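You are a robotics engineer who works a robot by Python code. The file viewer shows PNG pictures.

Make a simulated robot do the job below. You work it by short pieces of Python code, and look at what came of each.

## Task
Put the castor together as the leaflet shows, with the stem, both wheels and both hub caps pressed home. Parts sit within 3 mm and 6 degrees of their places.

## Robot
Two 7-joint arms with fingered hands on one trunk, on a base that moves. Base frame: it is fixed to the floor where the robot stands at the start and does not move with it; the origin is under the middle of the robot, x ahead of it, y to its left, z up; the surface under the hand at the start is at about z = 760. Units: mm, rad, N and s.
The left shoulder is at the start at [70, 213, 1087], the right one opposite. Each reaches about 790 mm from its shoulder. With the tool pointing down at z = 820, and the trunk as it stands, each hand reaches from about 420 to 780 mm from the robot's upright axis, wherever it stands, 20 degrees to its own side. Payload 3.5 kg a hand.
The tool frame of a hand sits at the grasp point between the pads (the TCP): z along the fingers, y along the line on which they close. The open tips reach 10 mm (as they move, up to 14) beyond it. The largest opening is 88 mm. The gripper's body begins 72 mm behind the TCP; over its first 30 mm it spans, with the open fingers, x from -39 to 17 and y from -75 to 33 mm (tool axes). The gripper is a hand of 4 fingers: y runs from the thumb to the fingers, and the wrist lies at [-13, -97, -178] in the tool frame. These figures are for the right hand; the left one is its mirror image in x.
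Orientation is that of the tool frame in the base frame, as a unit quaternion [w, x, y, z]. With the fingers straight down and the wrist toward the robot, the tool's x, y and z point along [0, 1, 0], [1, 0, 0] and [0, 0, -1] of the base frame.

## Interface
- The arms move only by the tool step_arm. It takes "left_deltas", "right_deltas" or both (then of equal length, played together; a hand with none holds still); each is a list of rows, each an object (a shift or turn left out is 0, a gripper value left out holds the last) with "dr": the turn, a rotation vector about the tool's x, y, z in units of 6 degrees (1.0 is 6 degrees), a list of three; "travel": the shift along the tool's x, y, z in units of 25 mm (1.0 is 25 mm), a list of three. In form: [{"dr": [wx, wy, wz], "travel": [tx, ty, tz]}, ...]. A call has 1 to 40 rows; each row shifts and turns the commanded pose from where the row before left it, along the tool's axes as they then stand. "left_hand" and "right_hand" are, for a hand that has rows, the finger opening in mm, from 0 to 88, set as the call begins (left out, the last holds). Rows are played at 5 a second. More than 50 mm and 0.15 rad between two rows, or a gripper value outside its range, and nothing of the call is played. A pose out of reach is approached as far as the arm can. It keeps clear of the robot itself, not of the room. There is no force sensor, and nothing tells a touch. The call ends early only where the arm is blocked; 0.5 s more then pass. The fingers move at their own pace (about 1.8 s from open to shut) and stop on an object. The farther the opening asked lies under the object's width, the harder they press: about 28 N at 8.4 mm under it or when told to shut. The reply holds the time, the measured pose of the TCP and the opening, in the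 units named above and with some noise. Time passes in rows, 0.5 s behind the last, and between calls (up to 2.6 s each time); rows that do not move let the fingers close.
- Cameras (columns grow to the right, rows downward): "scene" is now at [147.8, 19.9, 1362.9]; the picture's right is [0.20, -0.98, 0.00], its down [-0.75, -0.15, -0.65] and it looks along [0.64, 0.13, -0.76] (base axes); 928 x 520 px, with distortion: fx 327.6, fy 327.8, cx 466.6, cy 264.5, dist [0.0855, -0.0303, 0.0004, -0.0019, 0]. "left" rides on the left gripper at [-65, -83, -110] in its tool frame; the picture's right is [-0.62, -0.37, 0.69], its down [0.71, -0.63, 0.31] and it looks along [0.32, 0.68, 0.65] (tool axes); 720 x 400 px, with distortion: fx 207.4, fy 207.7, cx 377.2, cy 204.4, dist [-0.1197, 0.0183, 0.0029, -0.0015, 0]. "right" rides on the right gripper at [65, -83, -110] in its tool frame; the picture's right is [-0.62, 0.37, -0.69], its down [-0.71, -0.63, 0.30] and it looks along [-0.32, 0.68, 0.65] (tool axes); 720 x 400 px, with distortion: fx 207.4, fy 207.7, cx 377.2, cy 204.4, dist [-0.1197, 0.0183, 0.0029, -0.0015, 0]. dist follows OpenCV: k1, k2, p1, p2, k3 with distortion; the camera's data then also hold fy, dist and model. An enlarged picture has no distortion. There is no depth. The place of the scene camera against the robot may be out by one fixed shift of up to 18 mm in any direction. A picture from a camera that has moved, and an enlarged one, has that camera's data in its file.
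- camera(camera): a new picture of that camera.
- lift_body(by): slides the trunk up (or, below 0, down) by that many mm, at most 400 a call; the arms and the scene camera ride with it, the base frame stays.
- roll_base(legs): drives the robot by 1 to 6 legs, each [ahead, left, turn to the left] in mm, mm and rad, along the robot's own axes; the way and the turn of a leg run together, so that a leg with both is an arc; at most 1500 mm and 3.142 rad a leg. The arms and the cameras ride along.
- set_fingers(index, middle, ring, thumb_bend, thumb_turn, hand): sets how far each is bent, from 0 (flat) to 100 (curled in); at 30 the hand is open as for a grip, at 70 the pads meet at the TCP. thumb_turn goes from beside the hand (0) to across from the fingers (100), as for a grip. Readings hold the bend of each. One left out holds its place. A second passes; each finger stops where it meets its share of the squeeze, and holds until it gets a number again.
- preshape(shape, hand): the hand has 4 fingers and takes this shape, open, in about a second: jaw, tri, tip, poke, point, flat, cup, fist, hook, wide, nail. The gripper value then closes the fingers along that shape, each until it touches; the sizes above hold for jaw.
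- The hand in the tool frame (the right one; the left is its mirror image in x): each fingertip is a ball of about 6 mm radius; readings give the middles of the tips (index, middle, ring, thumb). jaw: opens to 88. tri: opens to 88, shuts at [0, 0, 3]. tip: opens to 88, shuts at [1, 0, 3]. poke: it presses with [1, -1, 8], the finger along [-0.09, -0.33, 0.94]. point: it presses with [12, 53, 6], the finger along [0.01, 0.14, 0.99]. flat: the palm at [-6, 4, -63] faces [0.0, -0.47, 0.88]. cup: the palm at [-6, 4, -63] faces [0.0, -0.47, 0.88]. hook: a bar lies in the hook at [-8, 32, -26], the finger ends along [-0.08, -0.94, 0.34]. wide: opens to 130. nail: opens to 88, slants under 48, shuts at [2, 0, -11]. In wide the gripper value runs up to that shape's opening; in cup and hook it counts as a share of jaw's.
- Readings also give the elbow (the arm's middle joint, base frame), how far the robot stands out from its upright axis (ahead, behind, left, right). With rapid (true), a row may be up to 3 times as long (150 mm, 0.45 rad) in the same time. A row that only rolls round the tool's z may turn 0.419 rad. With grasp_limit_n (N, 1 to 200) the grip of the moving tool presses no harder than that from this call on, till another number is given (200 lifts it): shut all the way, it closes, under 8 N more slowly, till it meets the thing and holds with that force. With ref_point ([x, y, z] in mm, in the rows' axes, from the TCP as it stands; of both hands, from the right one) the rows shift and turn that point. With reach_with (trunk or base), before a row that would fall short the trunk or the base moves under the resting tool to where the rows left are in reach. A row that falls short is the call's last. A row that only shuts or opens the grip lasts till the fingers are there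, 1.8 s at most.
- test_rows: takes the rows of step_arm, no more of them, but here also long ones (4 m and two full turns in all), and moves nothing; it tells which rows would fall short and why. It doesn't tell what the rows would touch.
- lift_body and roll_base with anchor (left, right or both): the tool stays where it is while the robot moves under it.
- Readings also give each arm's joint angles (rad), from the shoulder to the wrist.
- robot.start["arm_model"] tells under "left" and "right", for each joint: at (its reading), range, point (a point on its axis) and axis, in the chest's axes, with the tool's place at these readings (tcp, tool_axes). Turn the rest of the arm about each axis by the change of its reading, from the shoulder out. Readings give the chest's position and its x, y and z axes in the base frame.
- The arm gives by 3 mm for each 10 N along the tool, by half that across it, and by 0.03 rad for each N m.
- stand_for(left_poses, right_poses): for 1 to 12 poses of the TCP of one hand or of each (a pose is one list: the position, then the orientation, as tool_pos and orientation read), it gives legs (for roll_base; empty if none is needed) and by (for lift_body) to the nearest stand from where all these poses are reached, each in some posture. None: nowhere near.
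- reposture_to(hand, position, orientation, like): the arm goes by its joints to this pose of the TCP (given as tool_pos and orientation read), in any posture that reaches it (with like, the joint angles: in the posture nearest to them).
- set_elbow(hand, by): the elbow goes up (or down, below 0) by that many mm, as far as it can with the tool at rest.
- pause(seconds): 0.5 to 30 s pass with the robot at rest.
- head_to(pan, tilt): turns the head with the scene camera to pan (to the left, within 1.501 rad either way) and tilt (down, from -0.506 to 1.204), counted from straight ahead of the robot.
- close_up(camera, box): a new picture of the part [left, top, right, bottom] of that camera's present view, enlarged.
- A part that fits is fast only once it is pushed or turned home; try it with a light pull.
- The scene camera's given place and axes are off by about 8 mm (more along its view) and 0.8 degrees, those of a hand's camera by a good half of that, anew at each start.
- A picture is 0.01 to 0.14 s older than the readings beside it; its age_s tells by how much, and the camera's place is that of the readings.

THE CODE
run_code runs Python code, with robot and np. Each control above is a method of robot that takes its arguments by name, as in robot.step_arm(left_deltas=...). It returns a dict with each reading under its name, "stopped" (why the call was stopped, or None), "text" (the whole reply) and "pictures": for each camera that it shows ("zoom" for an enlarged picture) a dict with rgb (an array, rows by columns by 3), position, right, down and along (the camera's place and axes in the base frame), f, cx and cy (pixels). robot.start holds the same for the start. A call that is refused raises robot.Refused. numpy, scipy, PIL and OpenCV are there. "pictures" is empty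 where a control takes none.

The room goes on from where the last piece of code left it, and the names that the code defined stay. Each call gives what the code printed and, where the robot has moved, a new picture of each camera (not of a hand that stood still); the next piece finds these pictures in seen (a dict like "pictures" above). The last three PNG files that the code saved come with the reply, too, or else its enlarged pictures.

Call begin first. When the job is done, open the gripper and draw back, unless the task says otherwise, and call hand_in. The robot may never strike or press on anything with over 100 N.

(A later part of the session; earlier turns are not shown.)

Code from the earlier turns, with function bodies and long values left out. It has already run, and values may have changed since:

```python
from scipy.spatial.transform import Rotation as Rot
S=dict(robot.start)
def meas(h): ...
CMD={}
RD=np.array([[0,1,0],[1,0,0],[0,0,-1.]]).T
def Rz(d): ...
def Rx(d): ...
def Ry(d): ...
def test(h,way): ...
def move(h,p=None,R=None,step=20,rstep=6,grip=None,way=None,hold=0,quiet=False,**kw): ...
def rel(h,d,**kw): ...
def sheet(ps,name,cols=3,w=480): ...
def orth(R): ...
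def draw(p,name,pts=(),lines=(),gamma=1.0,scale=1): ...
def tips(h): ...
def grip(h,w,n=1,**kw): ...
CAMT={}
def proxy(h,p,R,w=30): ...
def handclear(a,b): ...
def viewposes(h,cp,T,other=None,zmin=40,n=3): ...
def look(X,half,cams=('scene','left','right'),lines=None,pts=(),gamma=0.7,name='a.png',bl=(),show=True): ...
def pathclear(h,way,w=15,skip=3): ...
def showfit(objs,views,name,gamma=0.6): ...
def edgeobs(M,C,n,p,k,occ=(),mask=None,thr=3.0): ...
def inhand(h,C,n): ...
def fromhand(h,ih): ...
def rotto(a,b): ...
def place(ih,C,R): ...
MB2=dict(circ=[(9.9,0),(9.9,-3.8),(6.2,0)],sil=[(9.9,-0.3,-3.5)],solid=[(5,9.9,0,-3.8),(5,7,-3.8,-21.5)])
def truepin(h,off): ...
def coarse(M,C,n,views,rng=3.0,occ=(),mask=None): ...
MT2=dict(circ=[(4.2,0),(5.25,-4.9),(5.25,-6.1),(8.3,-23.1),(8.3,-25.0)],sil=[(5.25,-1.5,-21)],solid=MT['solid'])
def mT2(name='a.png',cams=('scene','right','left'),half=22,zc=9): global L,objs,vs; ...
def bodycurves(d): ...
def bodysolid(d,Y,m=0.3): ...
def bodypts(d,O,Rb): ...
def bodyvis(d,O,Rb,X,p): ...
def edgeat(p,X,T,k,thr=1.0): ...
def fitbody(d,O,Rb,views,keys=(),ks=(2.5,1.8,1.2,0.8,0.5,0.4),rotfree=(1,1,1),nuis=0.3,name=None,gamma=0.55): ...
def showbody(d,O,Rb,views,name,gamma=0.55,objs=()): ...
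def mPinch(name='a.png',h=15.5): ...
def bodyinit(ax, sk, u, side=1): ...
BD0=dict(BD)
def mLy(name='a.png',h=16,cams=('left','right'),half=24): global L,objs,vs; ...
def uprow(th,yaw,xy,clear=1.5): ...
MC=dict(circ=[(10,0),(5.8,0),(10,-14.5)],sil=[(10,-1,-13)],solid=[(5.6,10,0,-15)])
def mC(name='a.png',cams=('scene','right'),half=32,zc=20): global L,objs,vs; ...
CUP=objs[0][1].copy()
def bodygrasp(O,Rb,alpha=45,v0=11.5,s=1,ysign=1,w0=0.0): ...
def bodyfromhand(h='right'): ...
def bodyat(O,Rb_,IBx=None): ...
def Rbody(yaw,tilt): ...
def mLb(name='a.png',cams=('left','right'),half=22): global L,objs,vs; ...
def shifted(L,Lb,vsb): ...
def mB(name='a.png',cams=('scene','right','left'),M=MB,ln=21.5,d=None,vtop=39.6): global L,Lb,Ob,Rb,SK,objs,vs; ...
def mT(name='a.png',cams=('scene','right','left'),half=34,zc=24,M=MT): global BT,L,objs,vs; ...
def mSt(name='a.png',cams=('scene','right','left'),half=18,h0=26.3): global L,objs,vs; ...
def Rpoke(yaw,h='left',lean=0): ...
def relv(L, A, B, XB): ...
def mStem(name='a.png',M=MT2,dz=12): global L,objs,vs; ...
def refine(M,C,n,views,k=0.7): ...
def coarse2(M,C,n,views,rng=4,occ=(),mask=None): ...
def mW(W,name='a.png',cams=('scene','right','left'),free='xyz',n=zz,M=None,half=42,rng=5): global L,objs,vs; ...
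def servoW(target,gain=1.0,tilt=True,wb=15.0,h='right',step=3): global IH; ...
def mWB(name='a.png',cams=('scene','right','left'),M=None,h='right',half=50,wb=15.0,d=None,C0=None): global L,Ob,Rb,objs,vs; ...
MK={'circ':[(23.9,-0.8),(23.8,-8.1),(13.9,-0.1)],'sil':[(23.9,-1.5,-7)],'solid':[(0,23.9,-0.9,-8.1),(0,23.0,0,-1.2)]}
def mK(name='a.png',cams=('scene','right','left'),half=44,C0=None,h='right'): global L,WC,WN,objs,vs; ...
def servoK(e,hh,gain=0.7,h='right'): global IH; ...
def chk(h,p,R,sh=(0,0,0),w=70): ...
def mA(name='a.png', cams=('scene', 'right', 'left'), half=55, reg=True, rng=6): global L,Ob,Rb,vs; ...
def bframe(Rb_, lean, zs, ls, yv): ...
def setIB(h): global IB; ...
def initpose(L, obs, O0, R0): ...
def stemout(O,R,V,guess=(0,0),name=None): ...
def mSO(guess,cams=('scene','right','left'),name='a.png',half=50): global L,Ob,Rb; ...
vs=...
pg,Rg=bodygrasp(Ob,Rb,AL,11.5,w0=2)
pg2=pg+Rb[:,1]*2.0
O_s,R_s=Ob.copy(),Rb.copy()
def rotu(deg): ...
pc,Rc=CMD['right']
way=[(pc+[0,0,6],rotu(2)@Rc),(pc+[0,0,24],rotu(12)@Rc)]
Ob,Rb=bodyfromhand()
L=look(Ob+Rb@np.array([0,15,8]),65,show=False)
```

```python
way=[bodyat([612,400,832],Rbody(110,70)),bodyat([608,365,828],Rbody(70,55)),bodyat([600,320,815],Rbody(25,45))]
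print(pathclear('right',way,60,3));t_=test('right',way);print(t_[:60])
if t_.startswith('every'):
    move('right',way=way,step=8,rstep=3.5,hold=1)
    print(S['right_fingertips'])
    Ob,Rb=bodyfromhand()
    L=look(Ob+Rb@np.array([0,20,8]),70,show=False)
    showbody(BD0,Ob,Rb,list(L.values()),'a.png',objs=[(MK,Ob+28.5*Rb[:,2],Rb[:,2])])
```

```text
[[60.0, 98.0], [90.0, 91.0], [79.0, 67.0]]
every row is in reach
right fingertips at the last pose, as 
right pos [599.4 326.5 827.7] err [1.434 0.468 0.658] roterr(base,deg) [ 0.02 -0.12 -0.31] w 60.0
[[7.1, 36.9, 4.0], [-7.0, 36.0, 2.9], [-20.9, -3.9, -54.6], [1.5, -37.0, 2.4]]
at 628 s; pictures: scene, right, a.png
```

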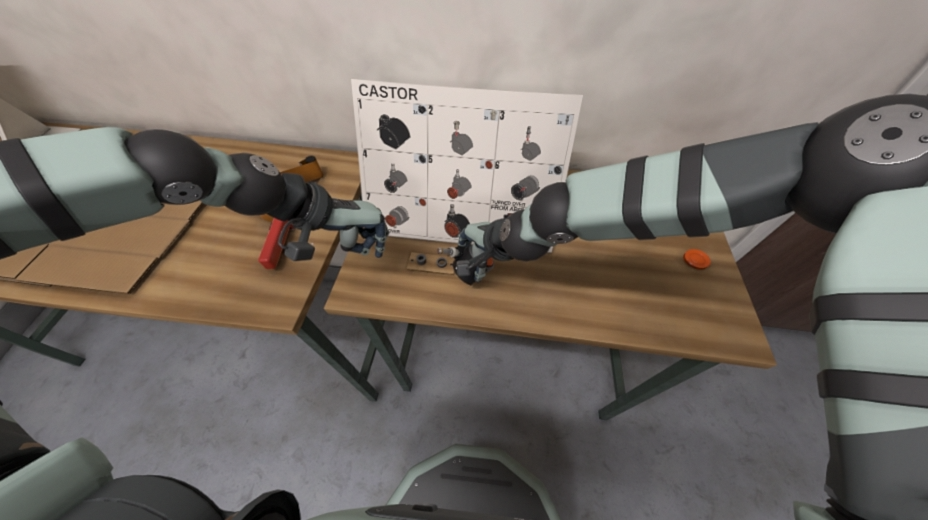

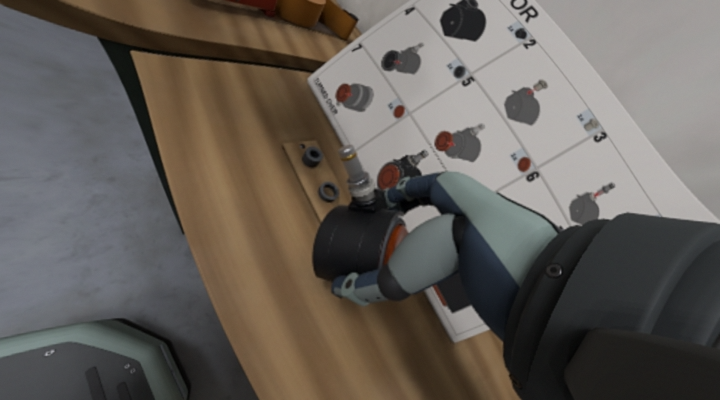

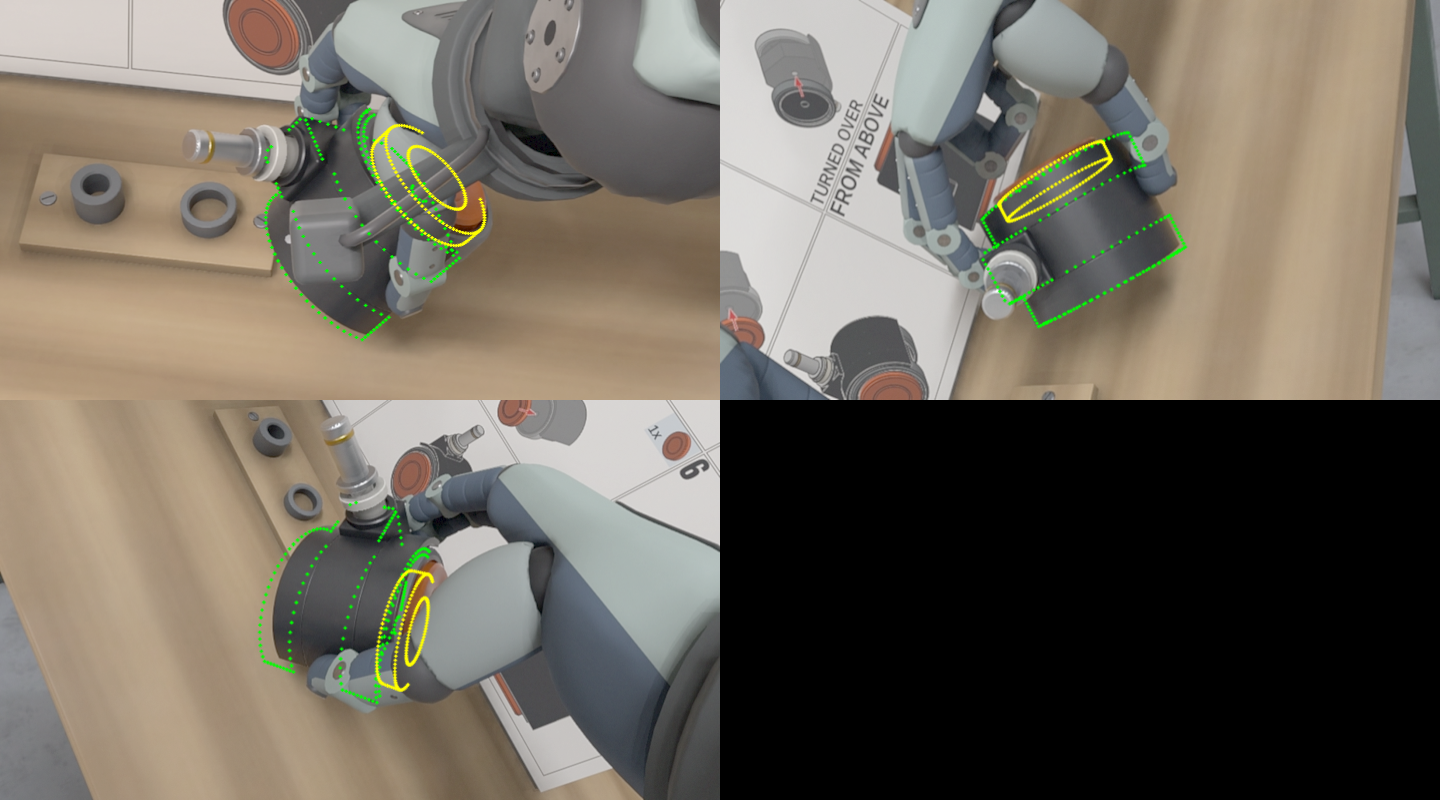

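```python
def mBody(h='right',name='a.png',cams=('scene','right','left'),half=60,ks=(4,3,2.2,1.6,1.2,0.8,0.5,0.4),nuis=0.2,cen=(0,15,0),d=None,fromh=True):
    global Ob,Rb,L,vs
    d=d or BD0
    if fromh: Ob,Rb=bodyfromhand(h)
    L=look(Ob+Rb@np.array(cen,float),half,cams=cams,show=False)
    _,Ob,Rb,vs=fitbody(d,Ob,Rb,list(L.values()),ks=ks,nuis=nuis)
    B=Ob+Rb@[20.7,43.4,0];T=Ob+Rb@[20.7,69.4,0]
    showbody(d,Ob,Rb,vs,name,objs=[(MK,Ob+28.5*Rb[:,2],Rb[:,2]),(MB2,B,Rb[:,1]),(MT2,T,Rb[:,1])])
    if h: print('tips in body',((tips(h)-Ob)@Rb).round(1).tolist())
mBody()
setIB('right')
```

```text
body O [603.73 319.92 818.27] u [ 0.909  0.416 -0.001] v [-0.314  0.687  0.656] w [ 0.273 -0.596  0.755] inl 358 / 521 shifts [[1.1, -0.0, 0.8], [-1.6, 0.2, -1.7], [0.5, -0.2, 1.0]]
tips in body [[35.7, 16.1, -5.1], [34.8, 4.6, 3.1], [-5.0, 22.3, 59.6], [-38.2, 12.1, -0.8]]
in hand [-9.3  1.2  7.9] change [-1.   1.9 -2.8] [-4.   0.  -0.2]
at 628 s; pictures: a.png
```

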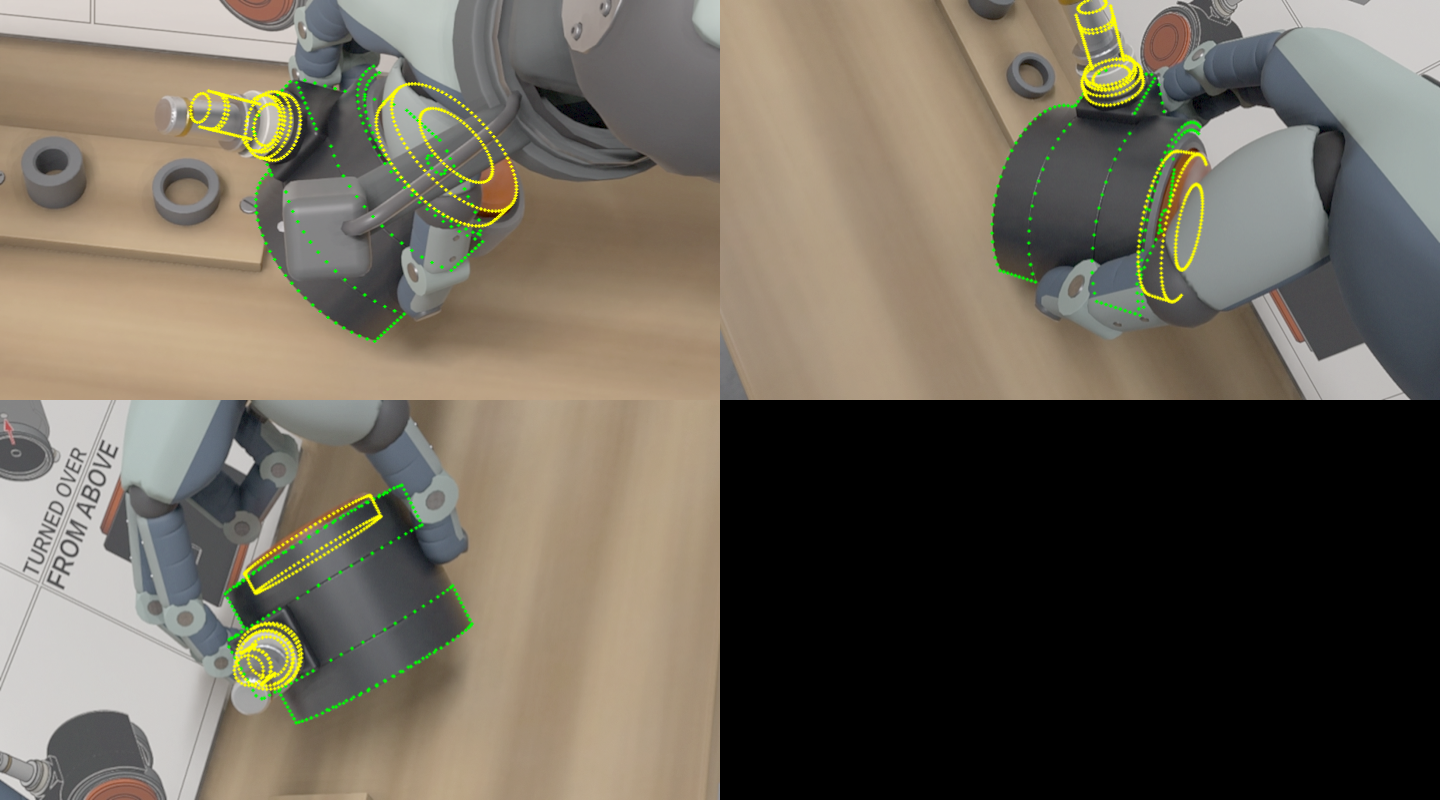

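```python
way=[bodyat([600,300,808],Rbody(15,22)),bodyat([600,295,800],Rbody(10,0))]
print(pathclear('right',way,60,3));t_=test('right',way);print(t_[:60])
if t_.startswith('every'):
    move('right',way=way,step=6,rstep=3,hold=2)
    print(S['right_fingertips'])
    mBody(); setIB('right')
```

```text
[[59.0, 53.0], [37.0, 42.0]]
every row is in reach
right fingertips at the last pose, as 
right pos [600.7 292.6 815.2] err [ 1.535 -0.205  3.144] roterr(base,deg) [-0.03  0.1  -0.45] w 60.1
[[7.1, 36.9, 4.0], [-7.0, 36.0, 2.9], [-20.9, -3.9, -54.6], [0.5, -37.4, 2.6]]
body O [600.63 295.49 803.32] u [ 0.988  0.157 -0.001] v [ 0.003 -0.015  1.   ] w [ 0.157 -0.987 -0.015] inl 419 / 535 shifts [[0.4, -0.4, 0.3], [-0.6, 0.6, -0.8], [0.2, -0.3, 0.5]]
tips in body [[36.4, 15.8, -4.8], [35.6, 4.4, 3.6], [-3.7, 23.1, 60.1], [-37.8, 11.0, 0.6]]
in hand [-8.7  0.4  8.6] change [ 0.6 -0.8  0.6] [ 0.9 -0.5  0.1]
at 632 s; pictures: scene, right, a.png
```

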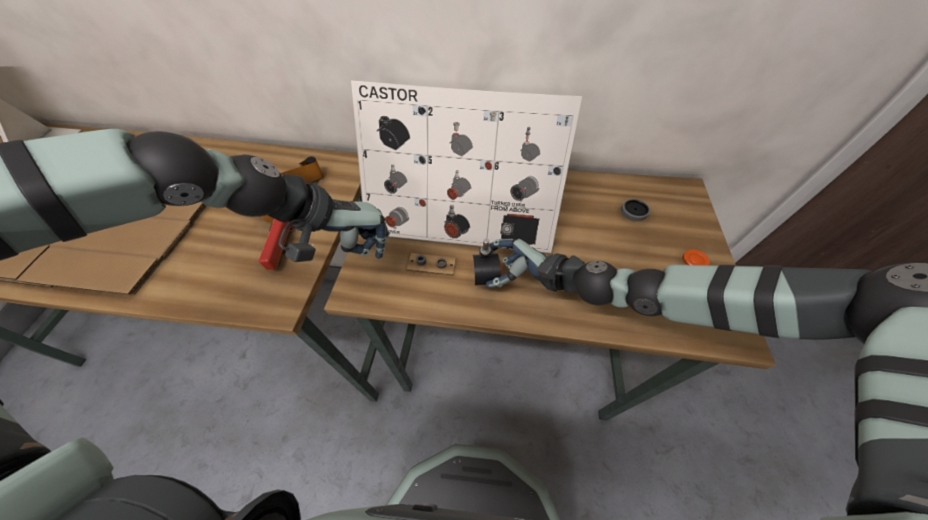

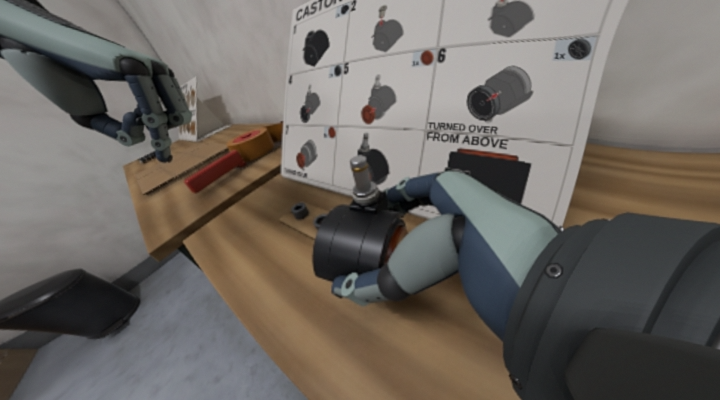

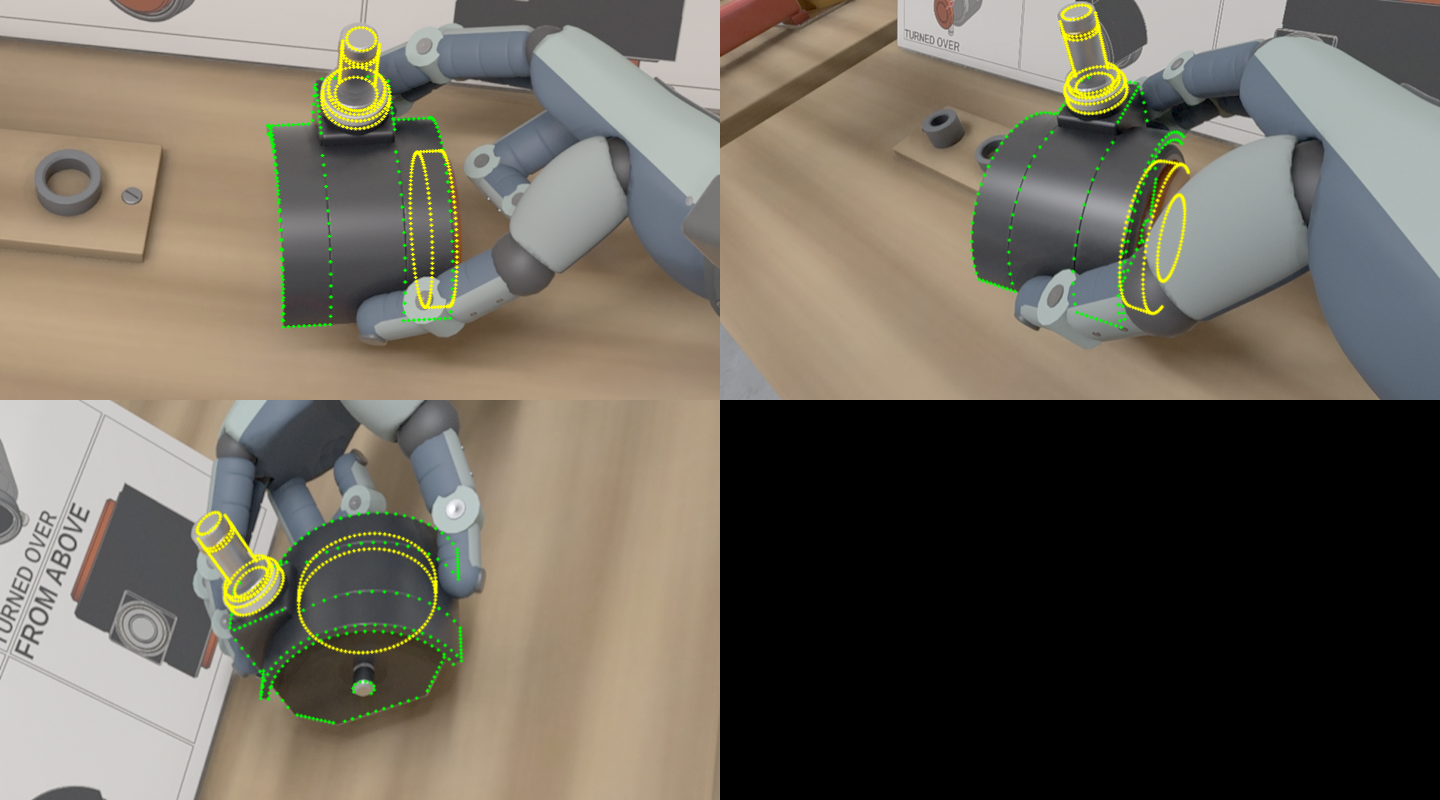

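```python
L=look(Ob+Rb@np.array([20.7,52,0]),24,name='b.png')
stemout(Ob,Rb,list(L.values()),(0,0),'a.png')
L2=look(Ob+Rb@np.array([0,5,26]),38,cams=('scene','right'),name='c.png')
```

```text
obj 0 C [621.53 299.01 846.79] n [ 0.003 -0.015  1.   ] inl ['70/72', '69/74', '24/59']
 obj 1 C [621.97 298.09 872.89] n [-0.006 -0.021  1.   ] inl ['93/151', '79/151', '75/145']
 view shifts [[0.0, -0.0, 0.0], [-0.0, 0.0, -0.0], [-0.0, 0.0, -0.0]]
bushing top [21.2 43.5 -0.8] stem top [21.4 69.6 -0.3]
at 632 s; pictures: b.png, a.png, c.png
```

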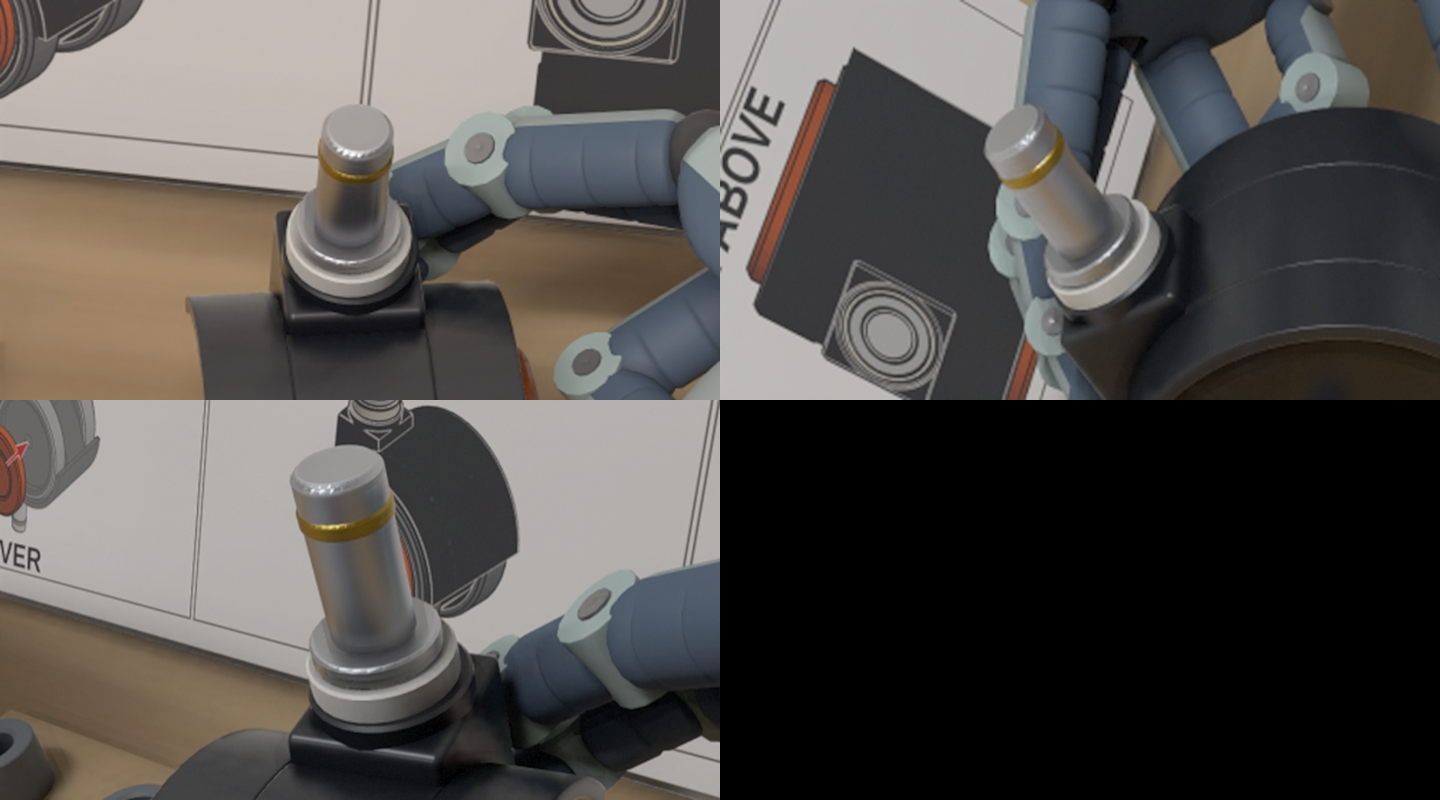

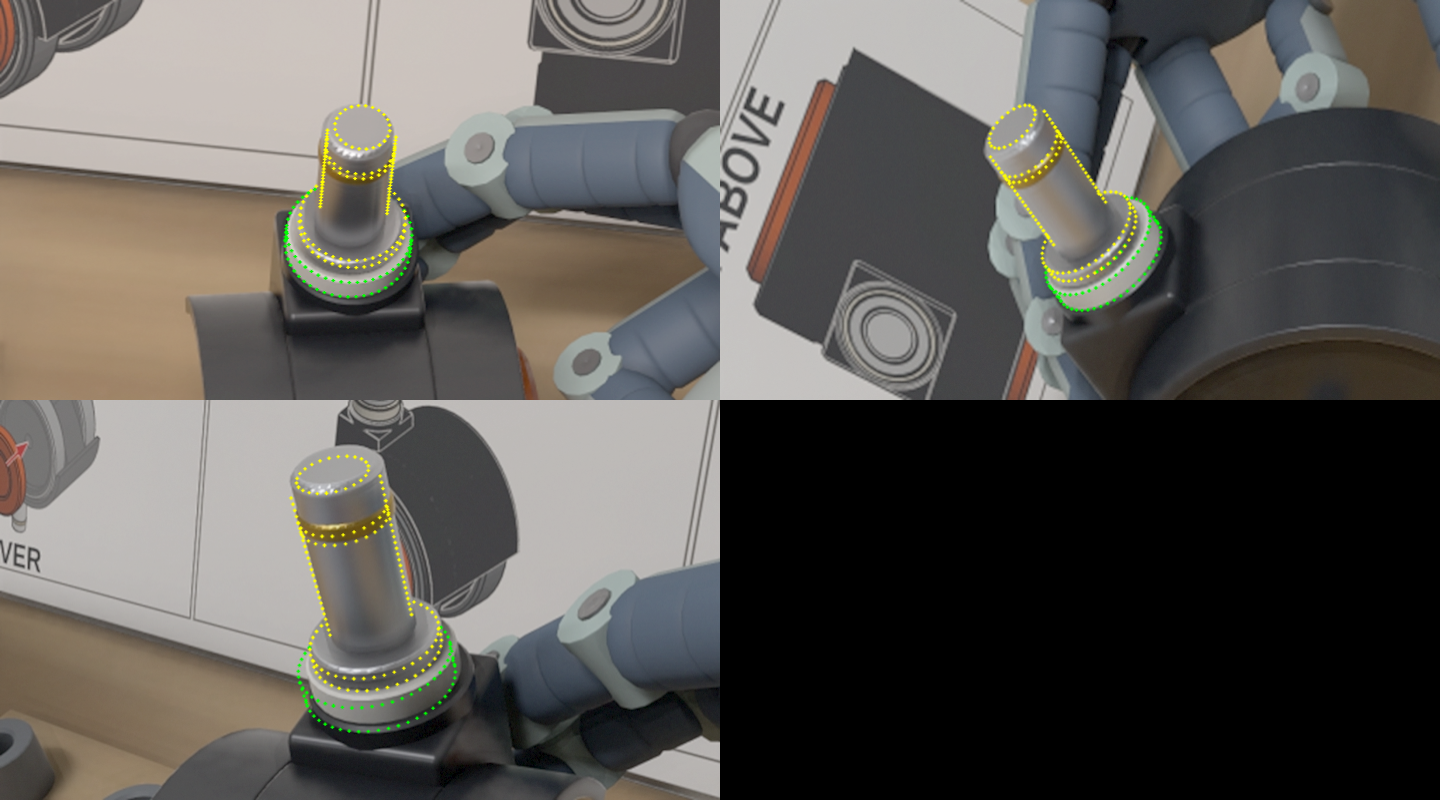

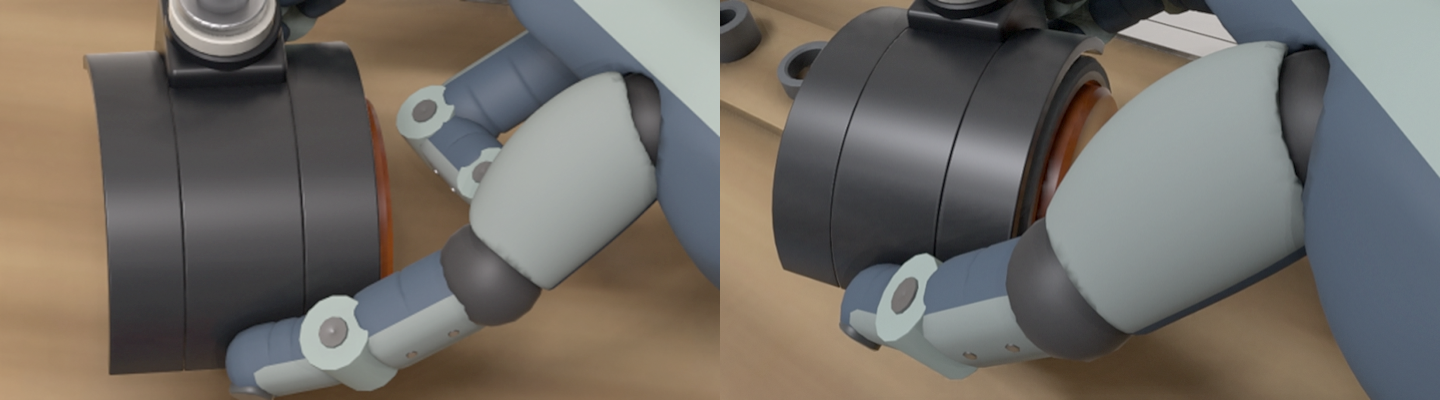

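```python
print(MC,CUP)
C_,n_=mW(CUP,name='b.png',M=MC,half=20,rng=4)
CUP2=C_.copy();print(CUP2)
RA=Rbody(5,0)
OA=CUP2-RA@np.array([12.5,-20.9,-1.5])
way=[bodyat([605,310,828],RA),bodyat(OA+[0,0,26],RA),bodyat(OA+[0,0,7],RA)]
print(OA,pathclear('right',way,60,0));t_=test('right',way);print(t_[:60])
print([handclear(proxy('right',*w_,60),proxy('left',*meas('left'),0)) for w_ in way])
```

```text
{'circ': [(10, 0), (5.8, 0), (10, -14.5)], 'sil': [(10, -1, -13)], 'solid': [(5.6, 10, 0, -15)]} [634.845 435.09  780.414]
 obj 0 C [635.06 435.09 780.11] n [-0. -0.  1.] inl ['97/135', '100/129', '68/96']
 view shifts [[0.0, -0.0, 0.0], [0.1, -0.0, 0.0], [-0.1, 0.1, -0.1]]
[635.056 435.089 780.112]
[622.734 432.505 801.012] [[30.0, 42.0], [56.0, 44.0], [37.0, 34.0]]
every row is in reach
right fingertips at the last pose, as 
[np.float64(164.4150628390392), np.float64(64.44513076841662), np.float64(77.97606961839699)]
at 632 s; pictures: scene, b.png
```

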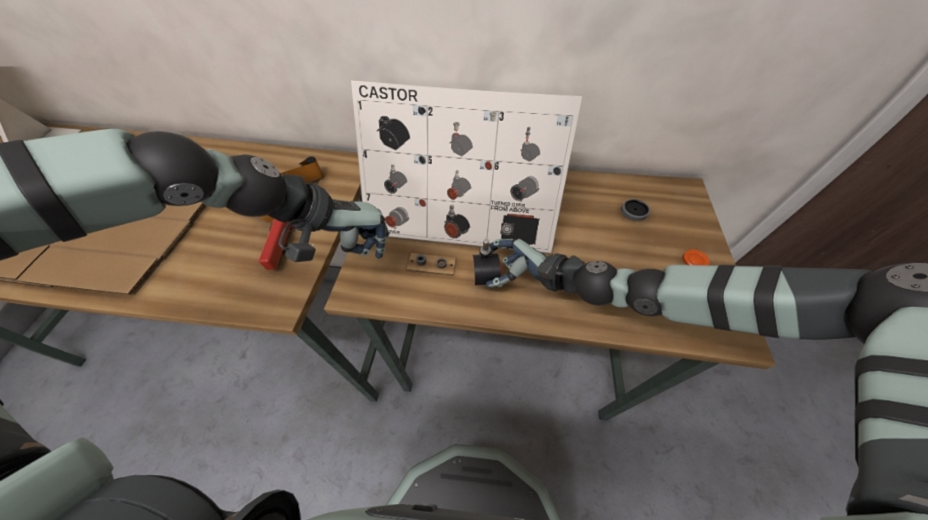

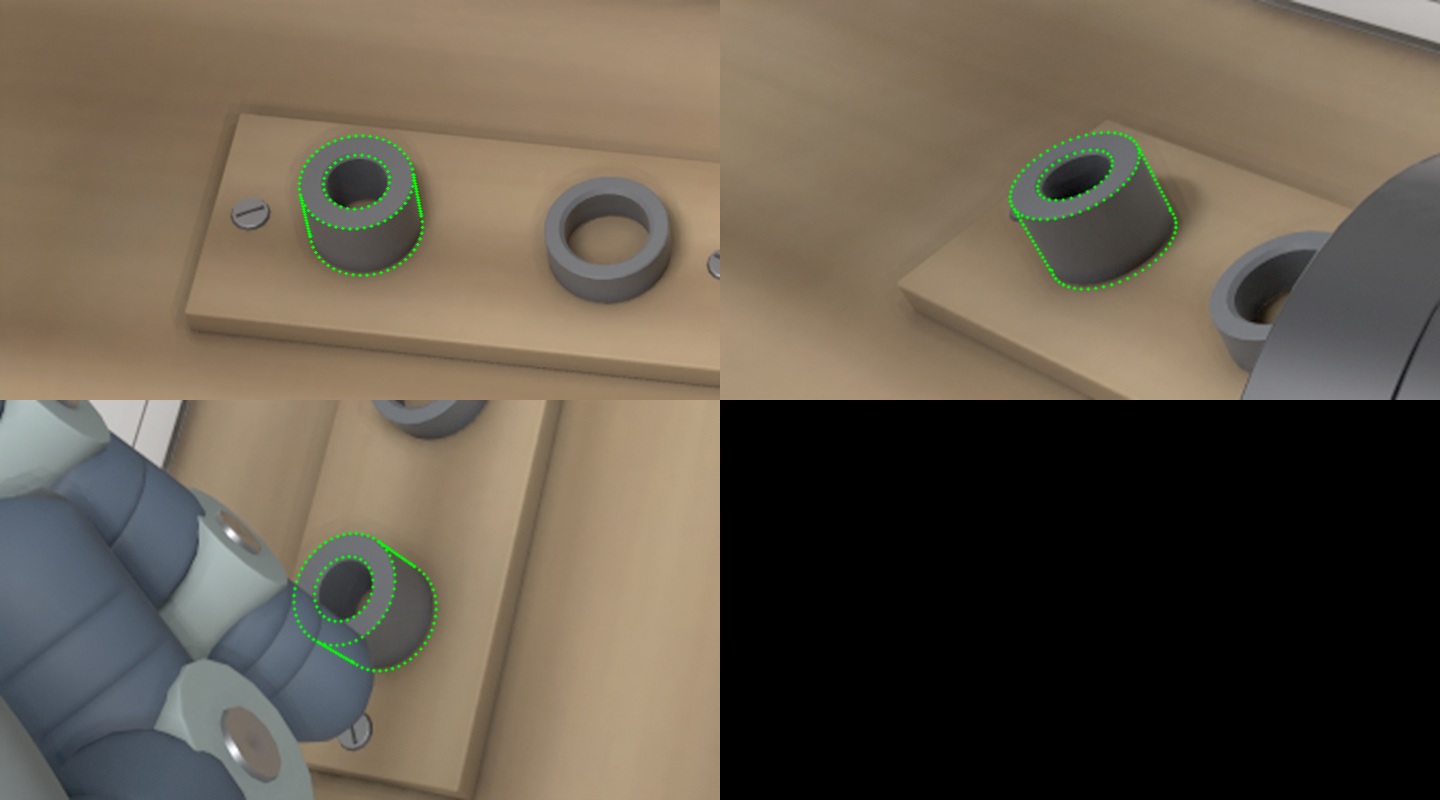

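```python
oth=proxy('right',*way[1],60)
for cp in ([520,560,900],[500,540,880],[540,590,900]):
    print(cp);vp=viewposes('left',cp,CUP2+[0,0,10],other=oth,zmin=45)
pl_,Rl_=meas('left');print(pl_+Rl_@CAMT['left'][0])
```

```text
[520, 560, 900]
(45, 15, 15) [661.554 550.989 828.658] clear 77 margin 0.69
(45, 30, 15) [672.045 540.497 858.644] clear 84 margin 0.67
(60, 0, 30) [662.209 544.678 831.077] clear 56 margin 0.65
[500, 540, 880]
(45, 15, 30) [651.909 551.426 835.263] clear 72 margin 0.5
(45, 30, 15) [652.045 520.497 838.644] clear 56 margin 0.6
(30, 45, 0) [656.363 525.427 856.621] clear 72 margin 0.65
[540, 590, 900]
(45, 30, 0) [679.546 543.171 840.484] clear 84 margin 0.94
(45, 45, 0) [687.263 535.454 876.621] clear 94 margin 0.85
(60, 30, 15) [681.817 531.81  858.644] clear 75 margin 0.89
[ 464.128  510.479 1025.325]
at 632 s; pictures: none, as the robot has not moved
```

```python
RLV=Rz(-45)@Ry(-15)@Rx(15)@RD; PLV=np.array([635,545,835.])
wl=[(np.array([600,530,880.]),RLV),(PLV,RLV)]
print(pathclear('left',wl,10,0));t_=test('left',wl);print(t_[:60])
if t_.startswith('every'):
    move('left',way=wl,hold=1)
    way=[bodyat([605,310,828],RA),bodyat(OA+[0,-3,26],RA),bodyat(OA+[0,-3,8],RA)]
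    move('right',way=way,step=9,rstep=3,hold=1)
    mBody(cen=(5,5,0)); setIB('right')
    print('cup in body',Rb.T@(CUP2-Ob))
```

```text
[[105.0, 123.0], [60.0, 71.0]]
every row is in reach
left fingertips at the last pose, as n
left pos [634.3 543.2 834.5] err [-0.7 -1.8 -0.5] roterr(base,deg) [-0.13  0.18 -0.4 ] w 0.1
right pos [623.9 427.2 823.8] err [1.323 0.408 2.868] roterr(base,deg) [ 0.17 -0.09 -0.26] w 59.7
body O [624.68 430.33 812.73] u [0.997 0.079 0.015] v [-0.013 -0.02   1.   ] w [ 0.079 -0.997 -0.019] inl 367 / 519 shifts [[0.4, -0.7, 0.2], [-0.8, 1.0, 0.3], [0.4, -0.3, -0.5]]
tips in body [[36.0, 14.4, -4.9], [35.1, 3.2, 3.7], [-3.8, 23.2, 60.1], [-38.3, 10.6, 0.9]]
in hand [-7.8  1.1  8.4] change [ 0.9  0.6 -0.2] [ 0.9 -0.2  0.7]
cup in body [ 10.239 -32.844  -3.309]
at 640 s; pictures: scene, right, left, a.png
```

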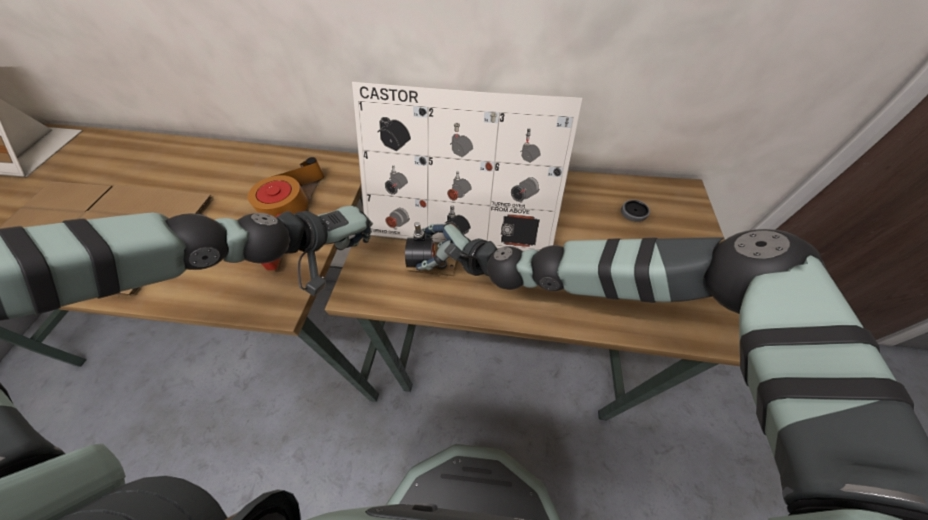

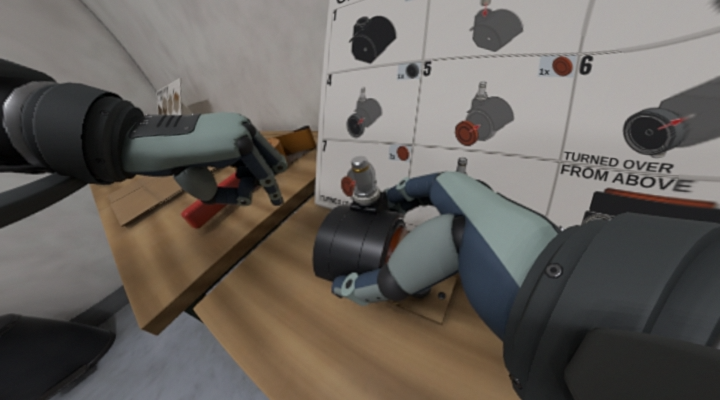

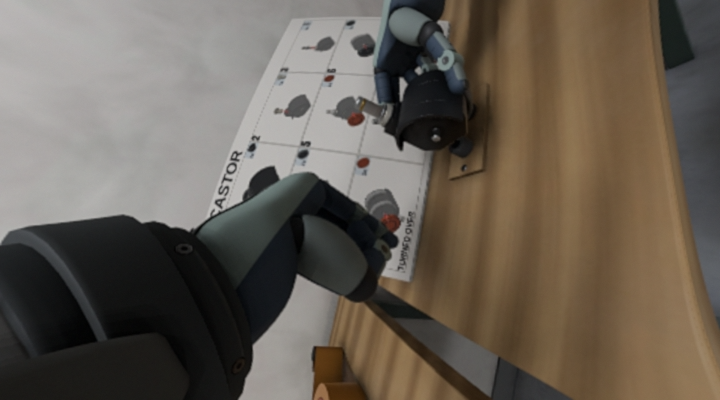

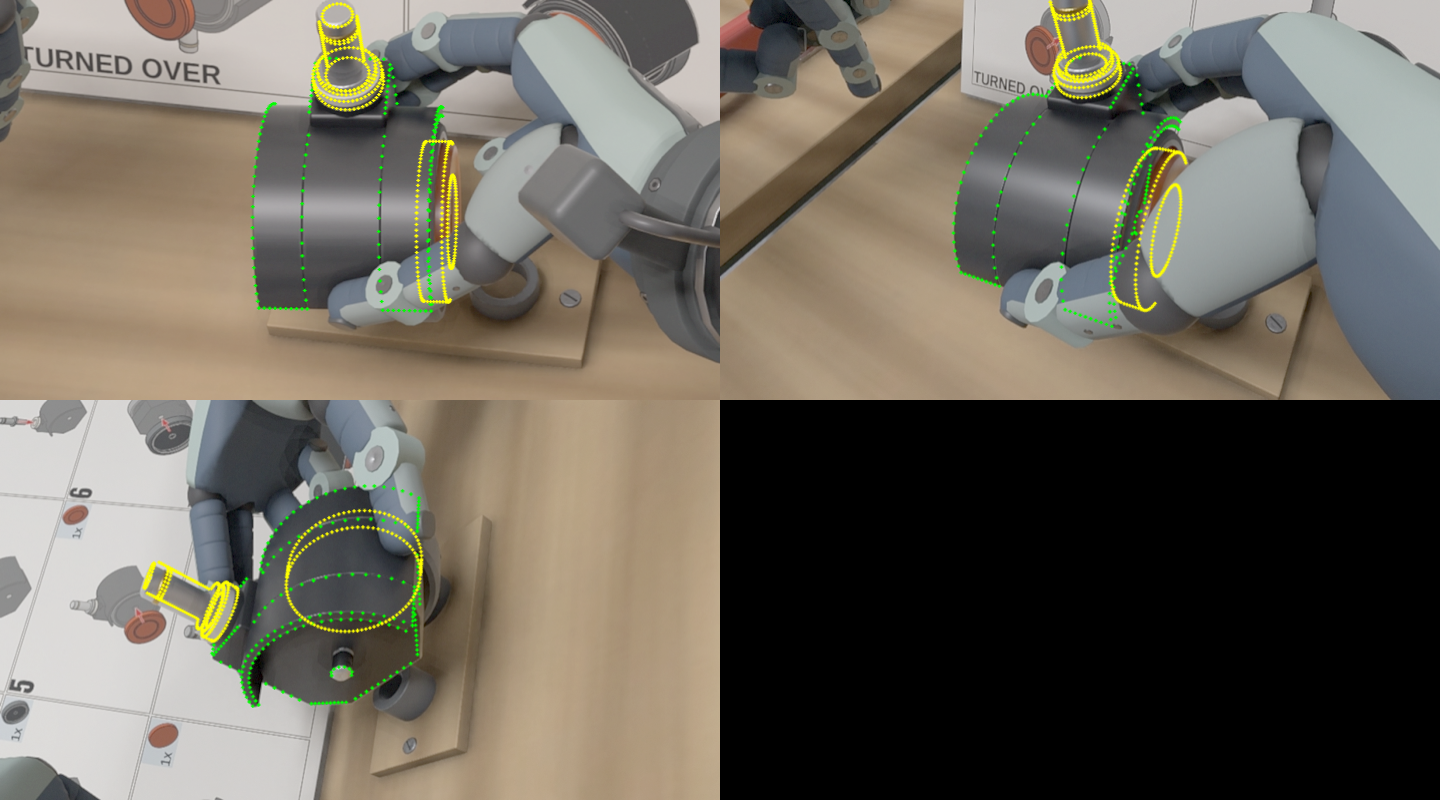

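```python
def servoB(Ot,Rt_,h='right',gain=1.0,step=3,hold=1):
    p,R=meas(h);pc,Rc=CMD[h]
    dR=Rt_@Rb.T; d=(np.array(Ot,float)-Ob)
    pn=pc+gain*d+(dR@(p-Ob)-(p-Ob))
    print('shift',d.round(1),'turn',np.degrees(Rot.from_matrix(dR).as_rotvec()).round(1));move(h,pn,orth(dR@Rc),step=step,rstep=2,hold=hold)
OA=CUP2-RA@np.array([12.5,-20.9,-1.3])
servoB(OA+[0,0,3.5],RA)
mBody(cen=(5,0,0),half=50); setIB('right')
print('cup in body',Rb.T@(CUP2-Ob))
Lc=look(CUP2+[0,0,3],22,cams=('left',),name='b.png')
```

```text
shift [-2.   2.4 -8.2] turn [-1.1  0.7  0.5]
right pos [621.4 427.8 815.7] err [ 0.618 -1.579  2.922] roterr(base,deg) [ 0.13  0.06 -0.11] w 59.7
body O [622.08 431.07 804.79] u [ 0.996  0.088 -0.007] v [ 0.007 -0.002  1.   ] w [ 0.088 -0.996 -0.003] inl 397 / 518 shifts [[-0.3, -0.3, -0.2], [0.1, 1.2, 0.4], [0.2, -0.9, -0.2]]
tips in body [[35.8, 14.4, -4.6], [34.9, 3.1, 4.0], [-4.0, 23.2, 60.4], [-38.5, 10.2, 1.3]]
in hand [-7.4  1.2  8.6] change [0.4 0.1 0.2] [ 0.2 -0.1 -0.3]
cup in body [ 13.452 -24.593  -2.78 ]
at 641 s; pictures: scene, right, a.png, b.png
```

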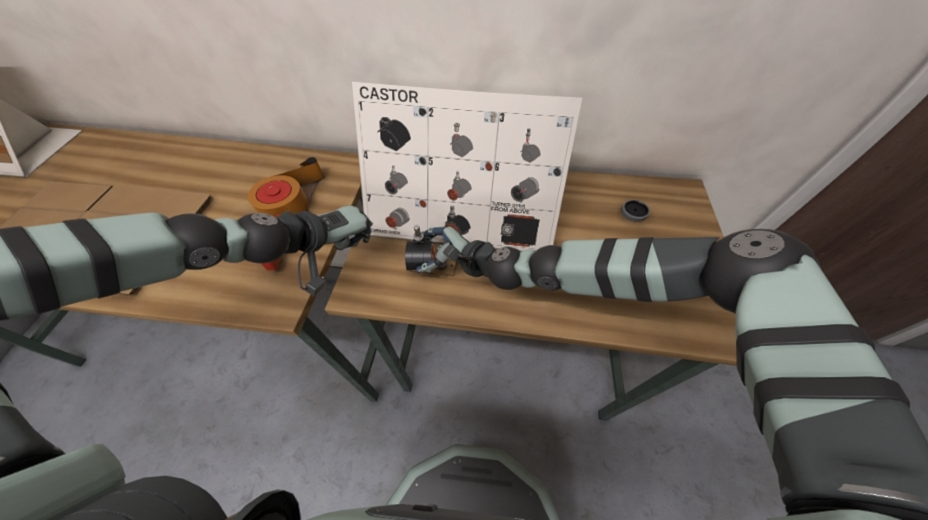

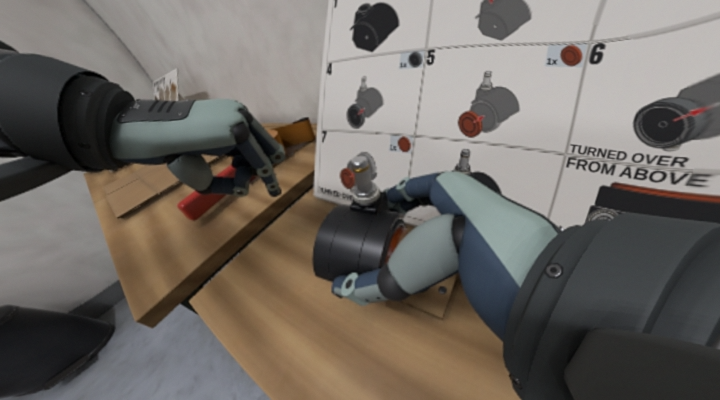

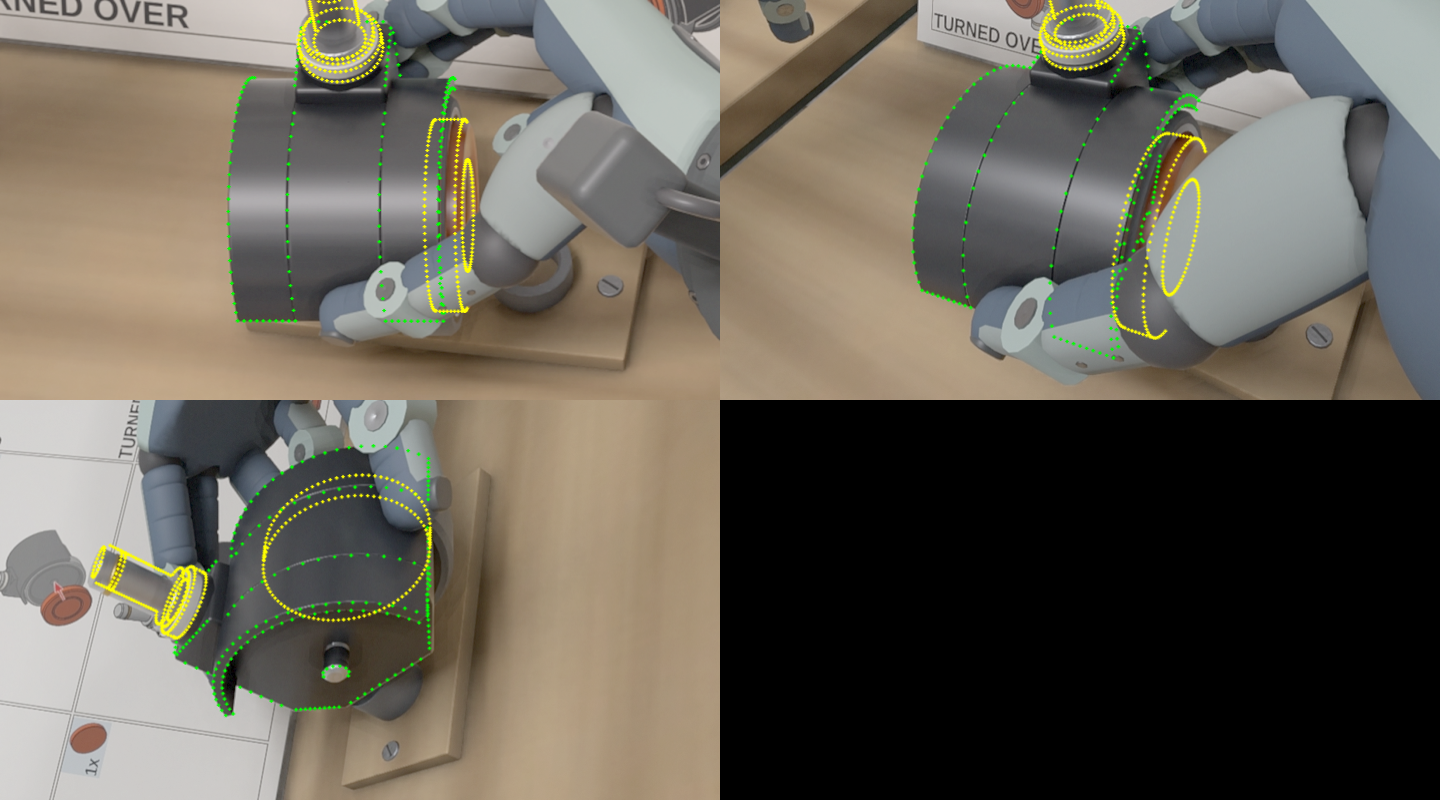

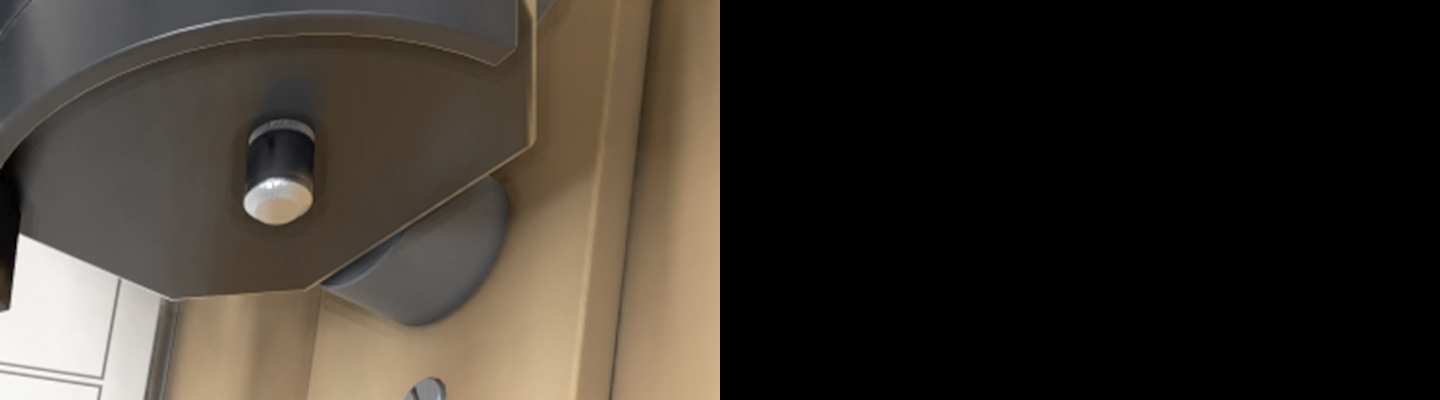

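```python
L=look(Ob+Rb@np.array([5,8,26]),30,cams=('scene','right'),show=False)
ims=[]
for c,p in L.items():
    ims.append(draw(p,None,gamma=0.6))
for c,p in L.items():
    pp=[q for q in vs if q['cam']==c][0]; p=dict(p);p['position']=pp['position']
    ims.append(draw(p,None,gamma=0.6,lines=[np.array([Ob+Rb@[r*np.cos(t),r*np.sin(t),w] for t in np.linspace(-0.5,2.6,40)]) for r,w in ((34.2,24.8),(26.9,25.7),(23.9,27.7))]))
sheet(ims,'a.png',2,720)
```

```text
at 641 s; pictures: a.png
```

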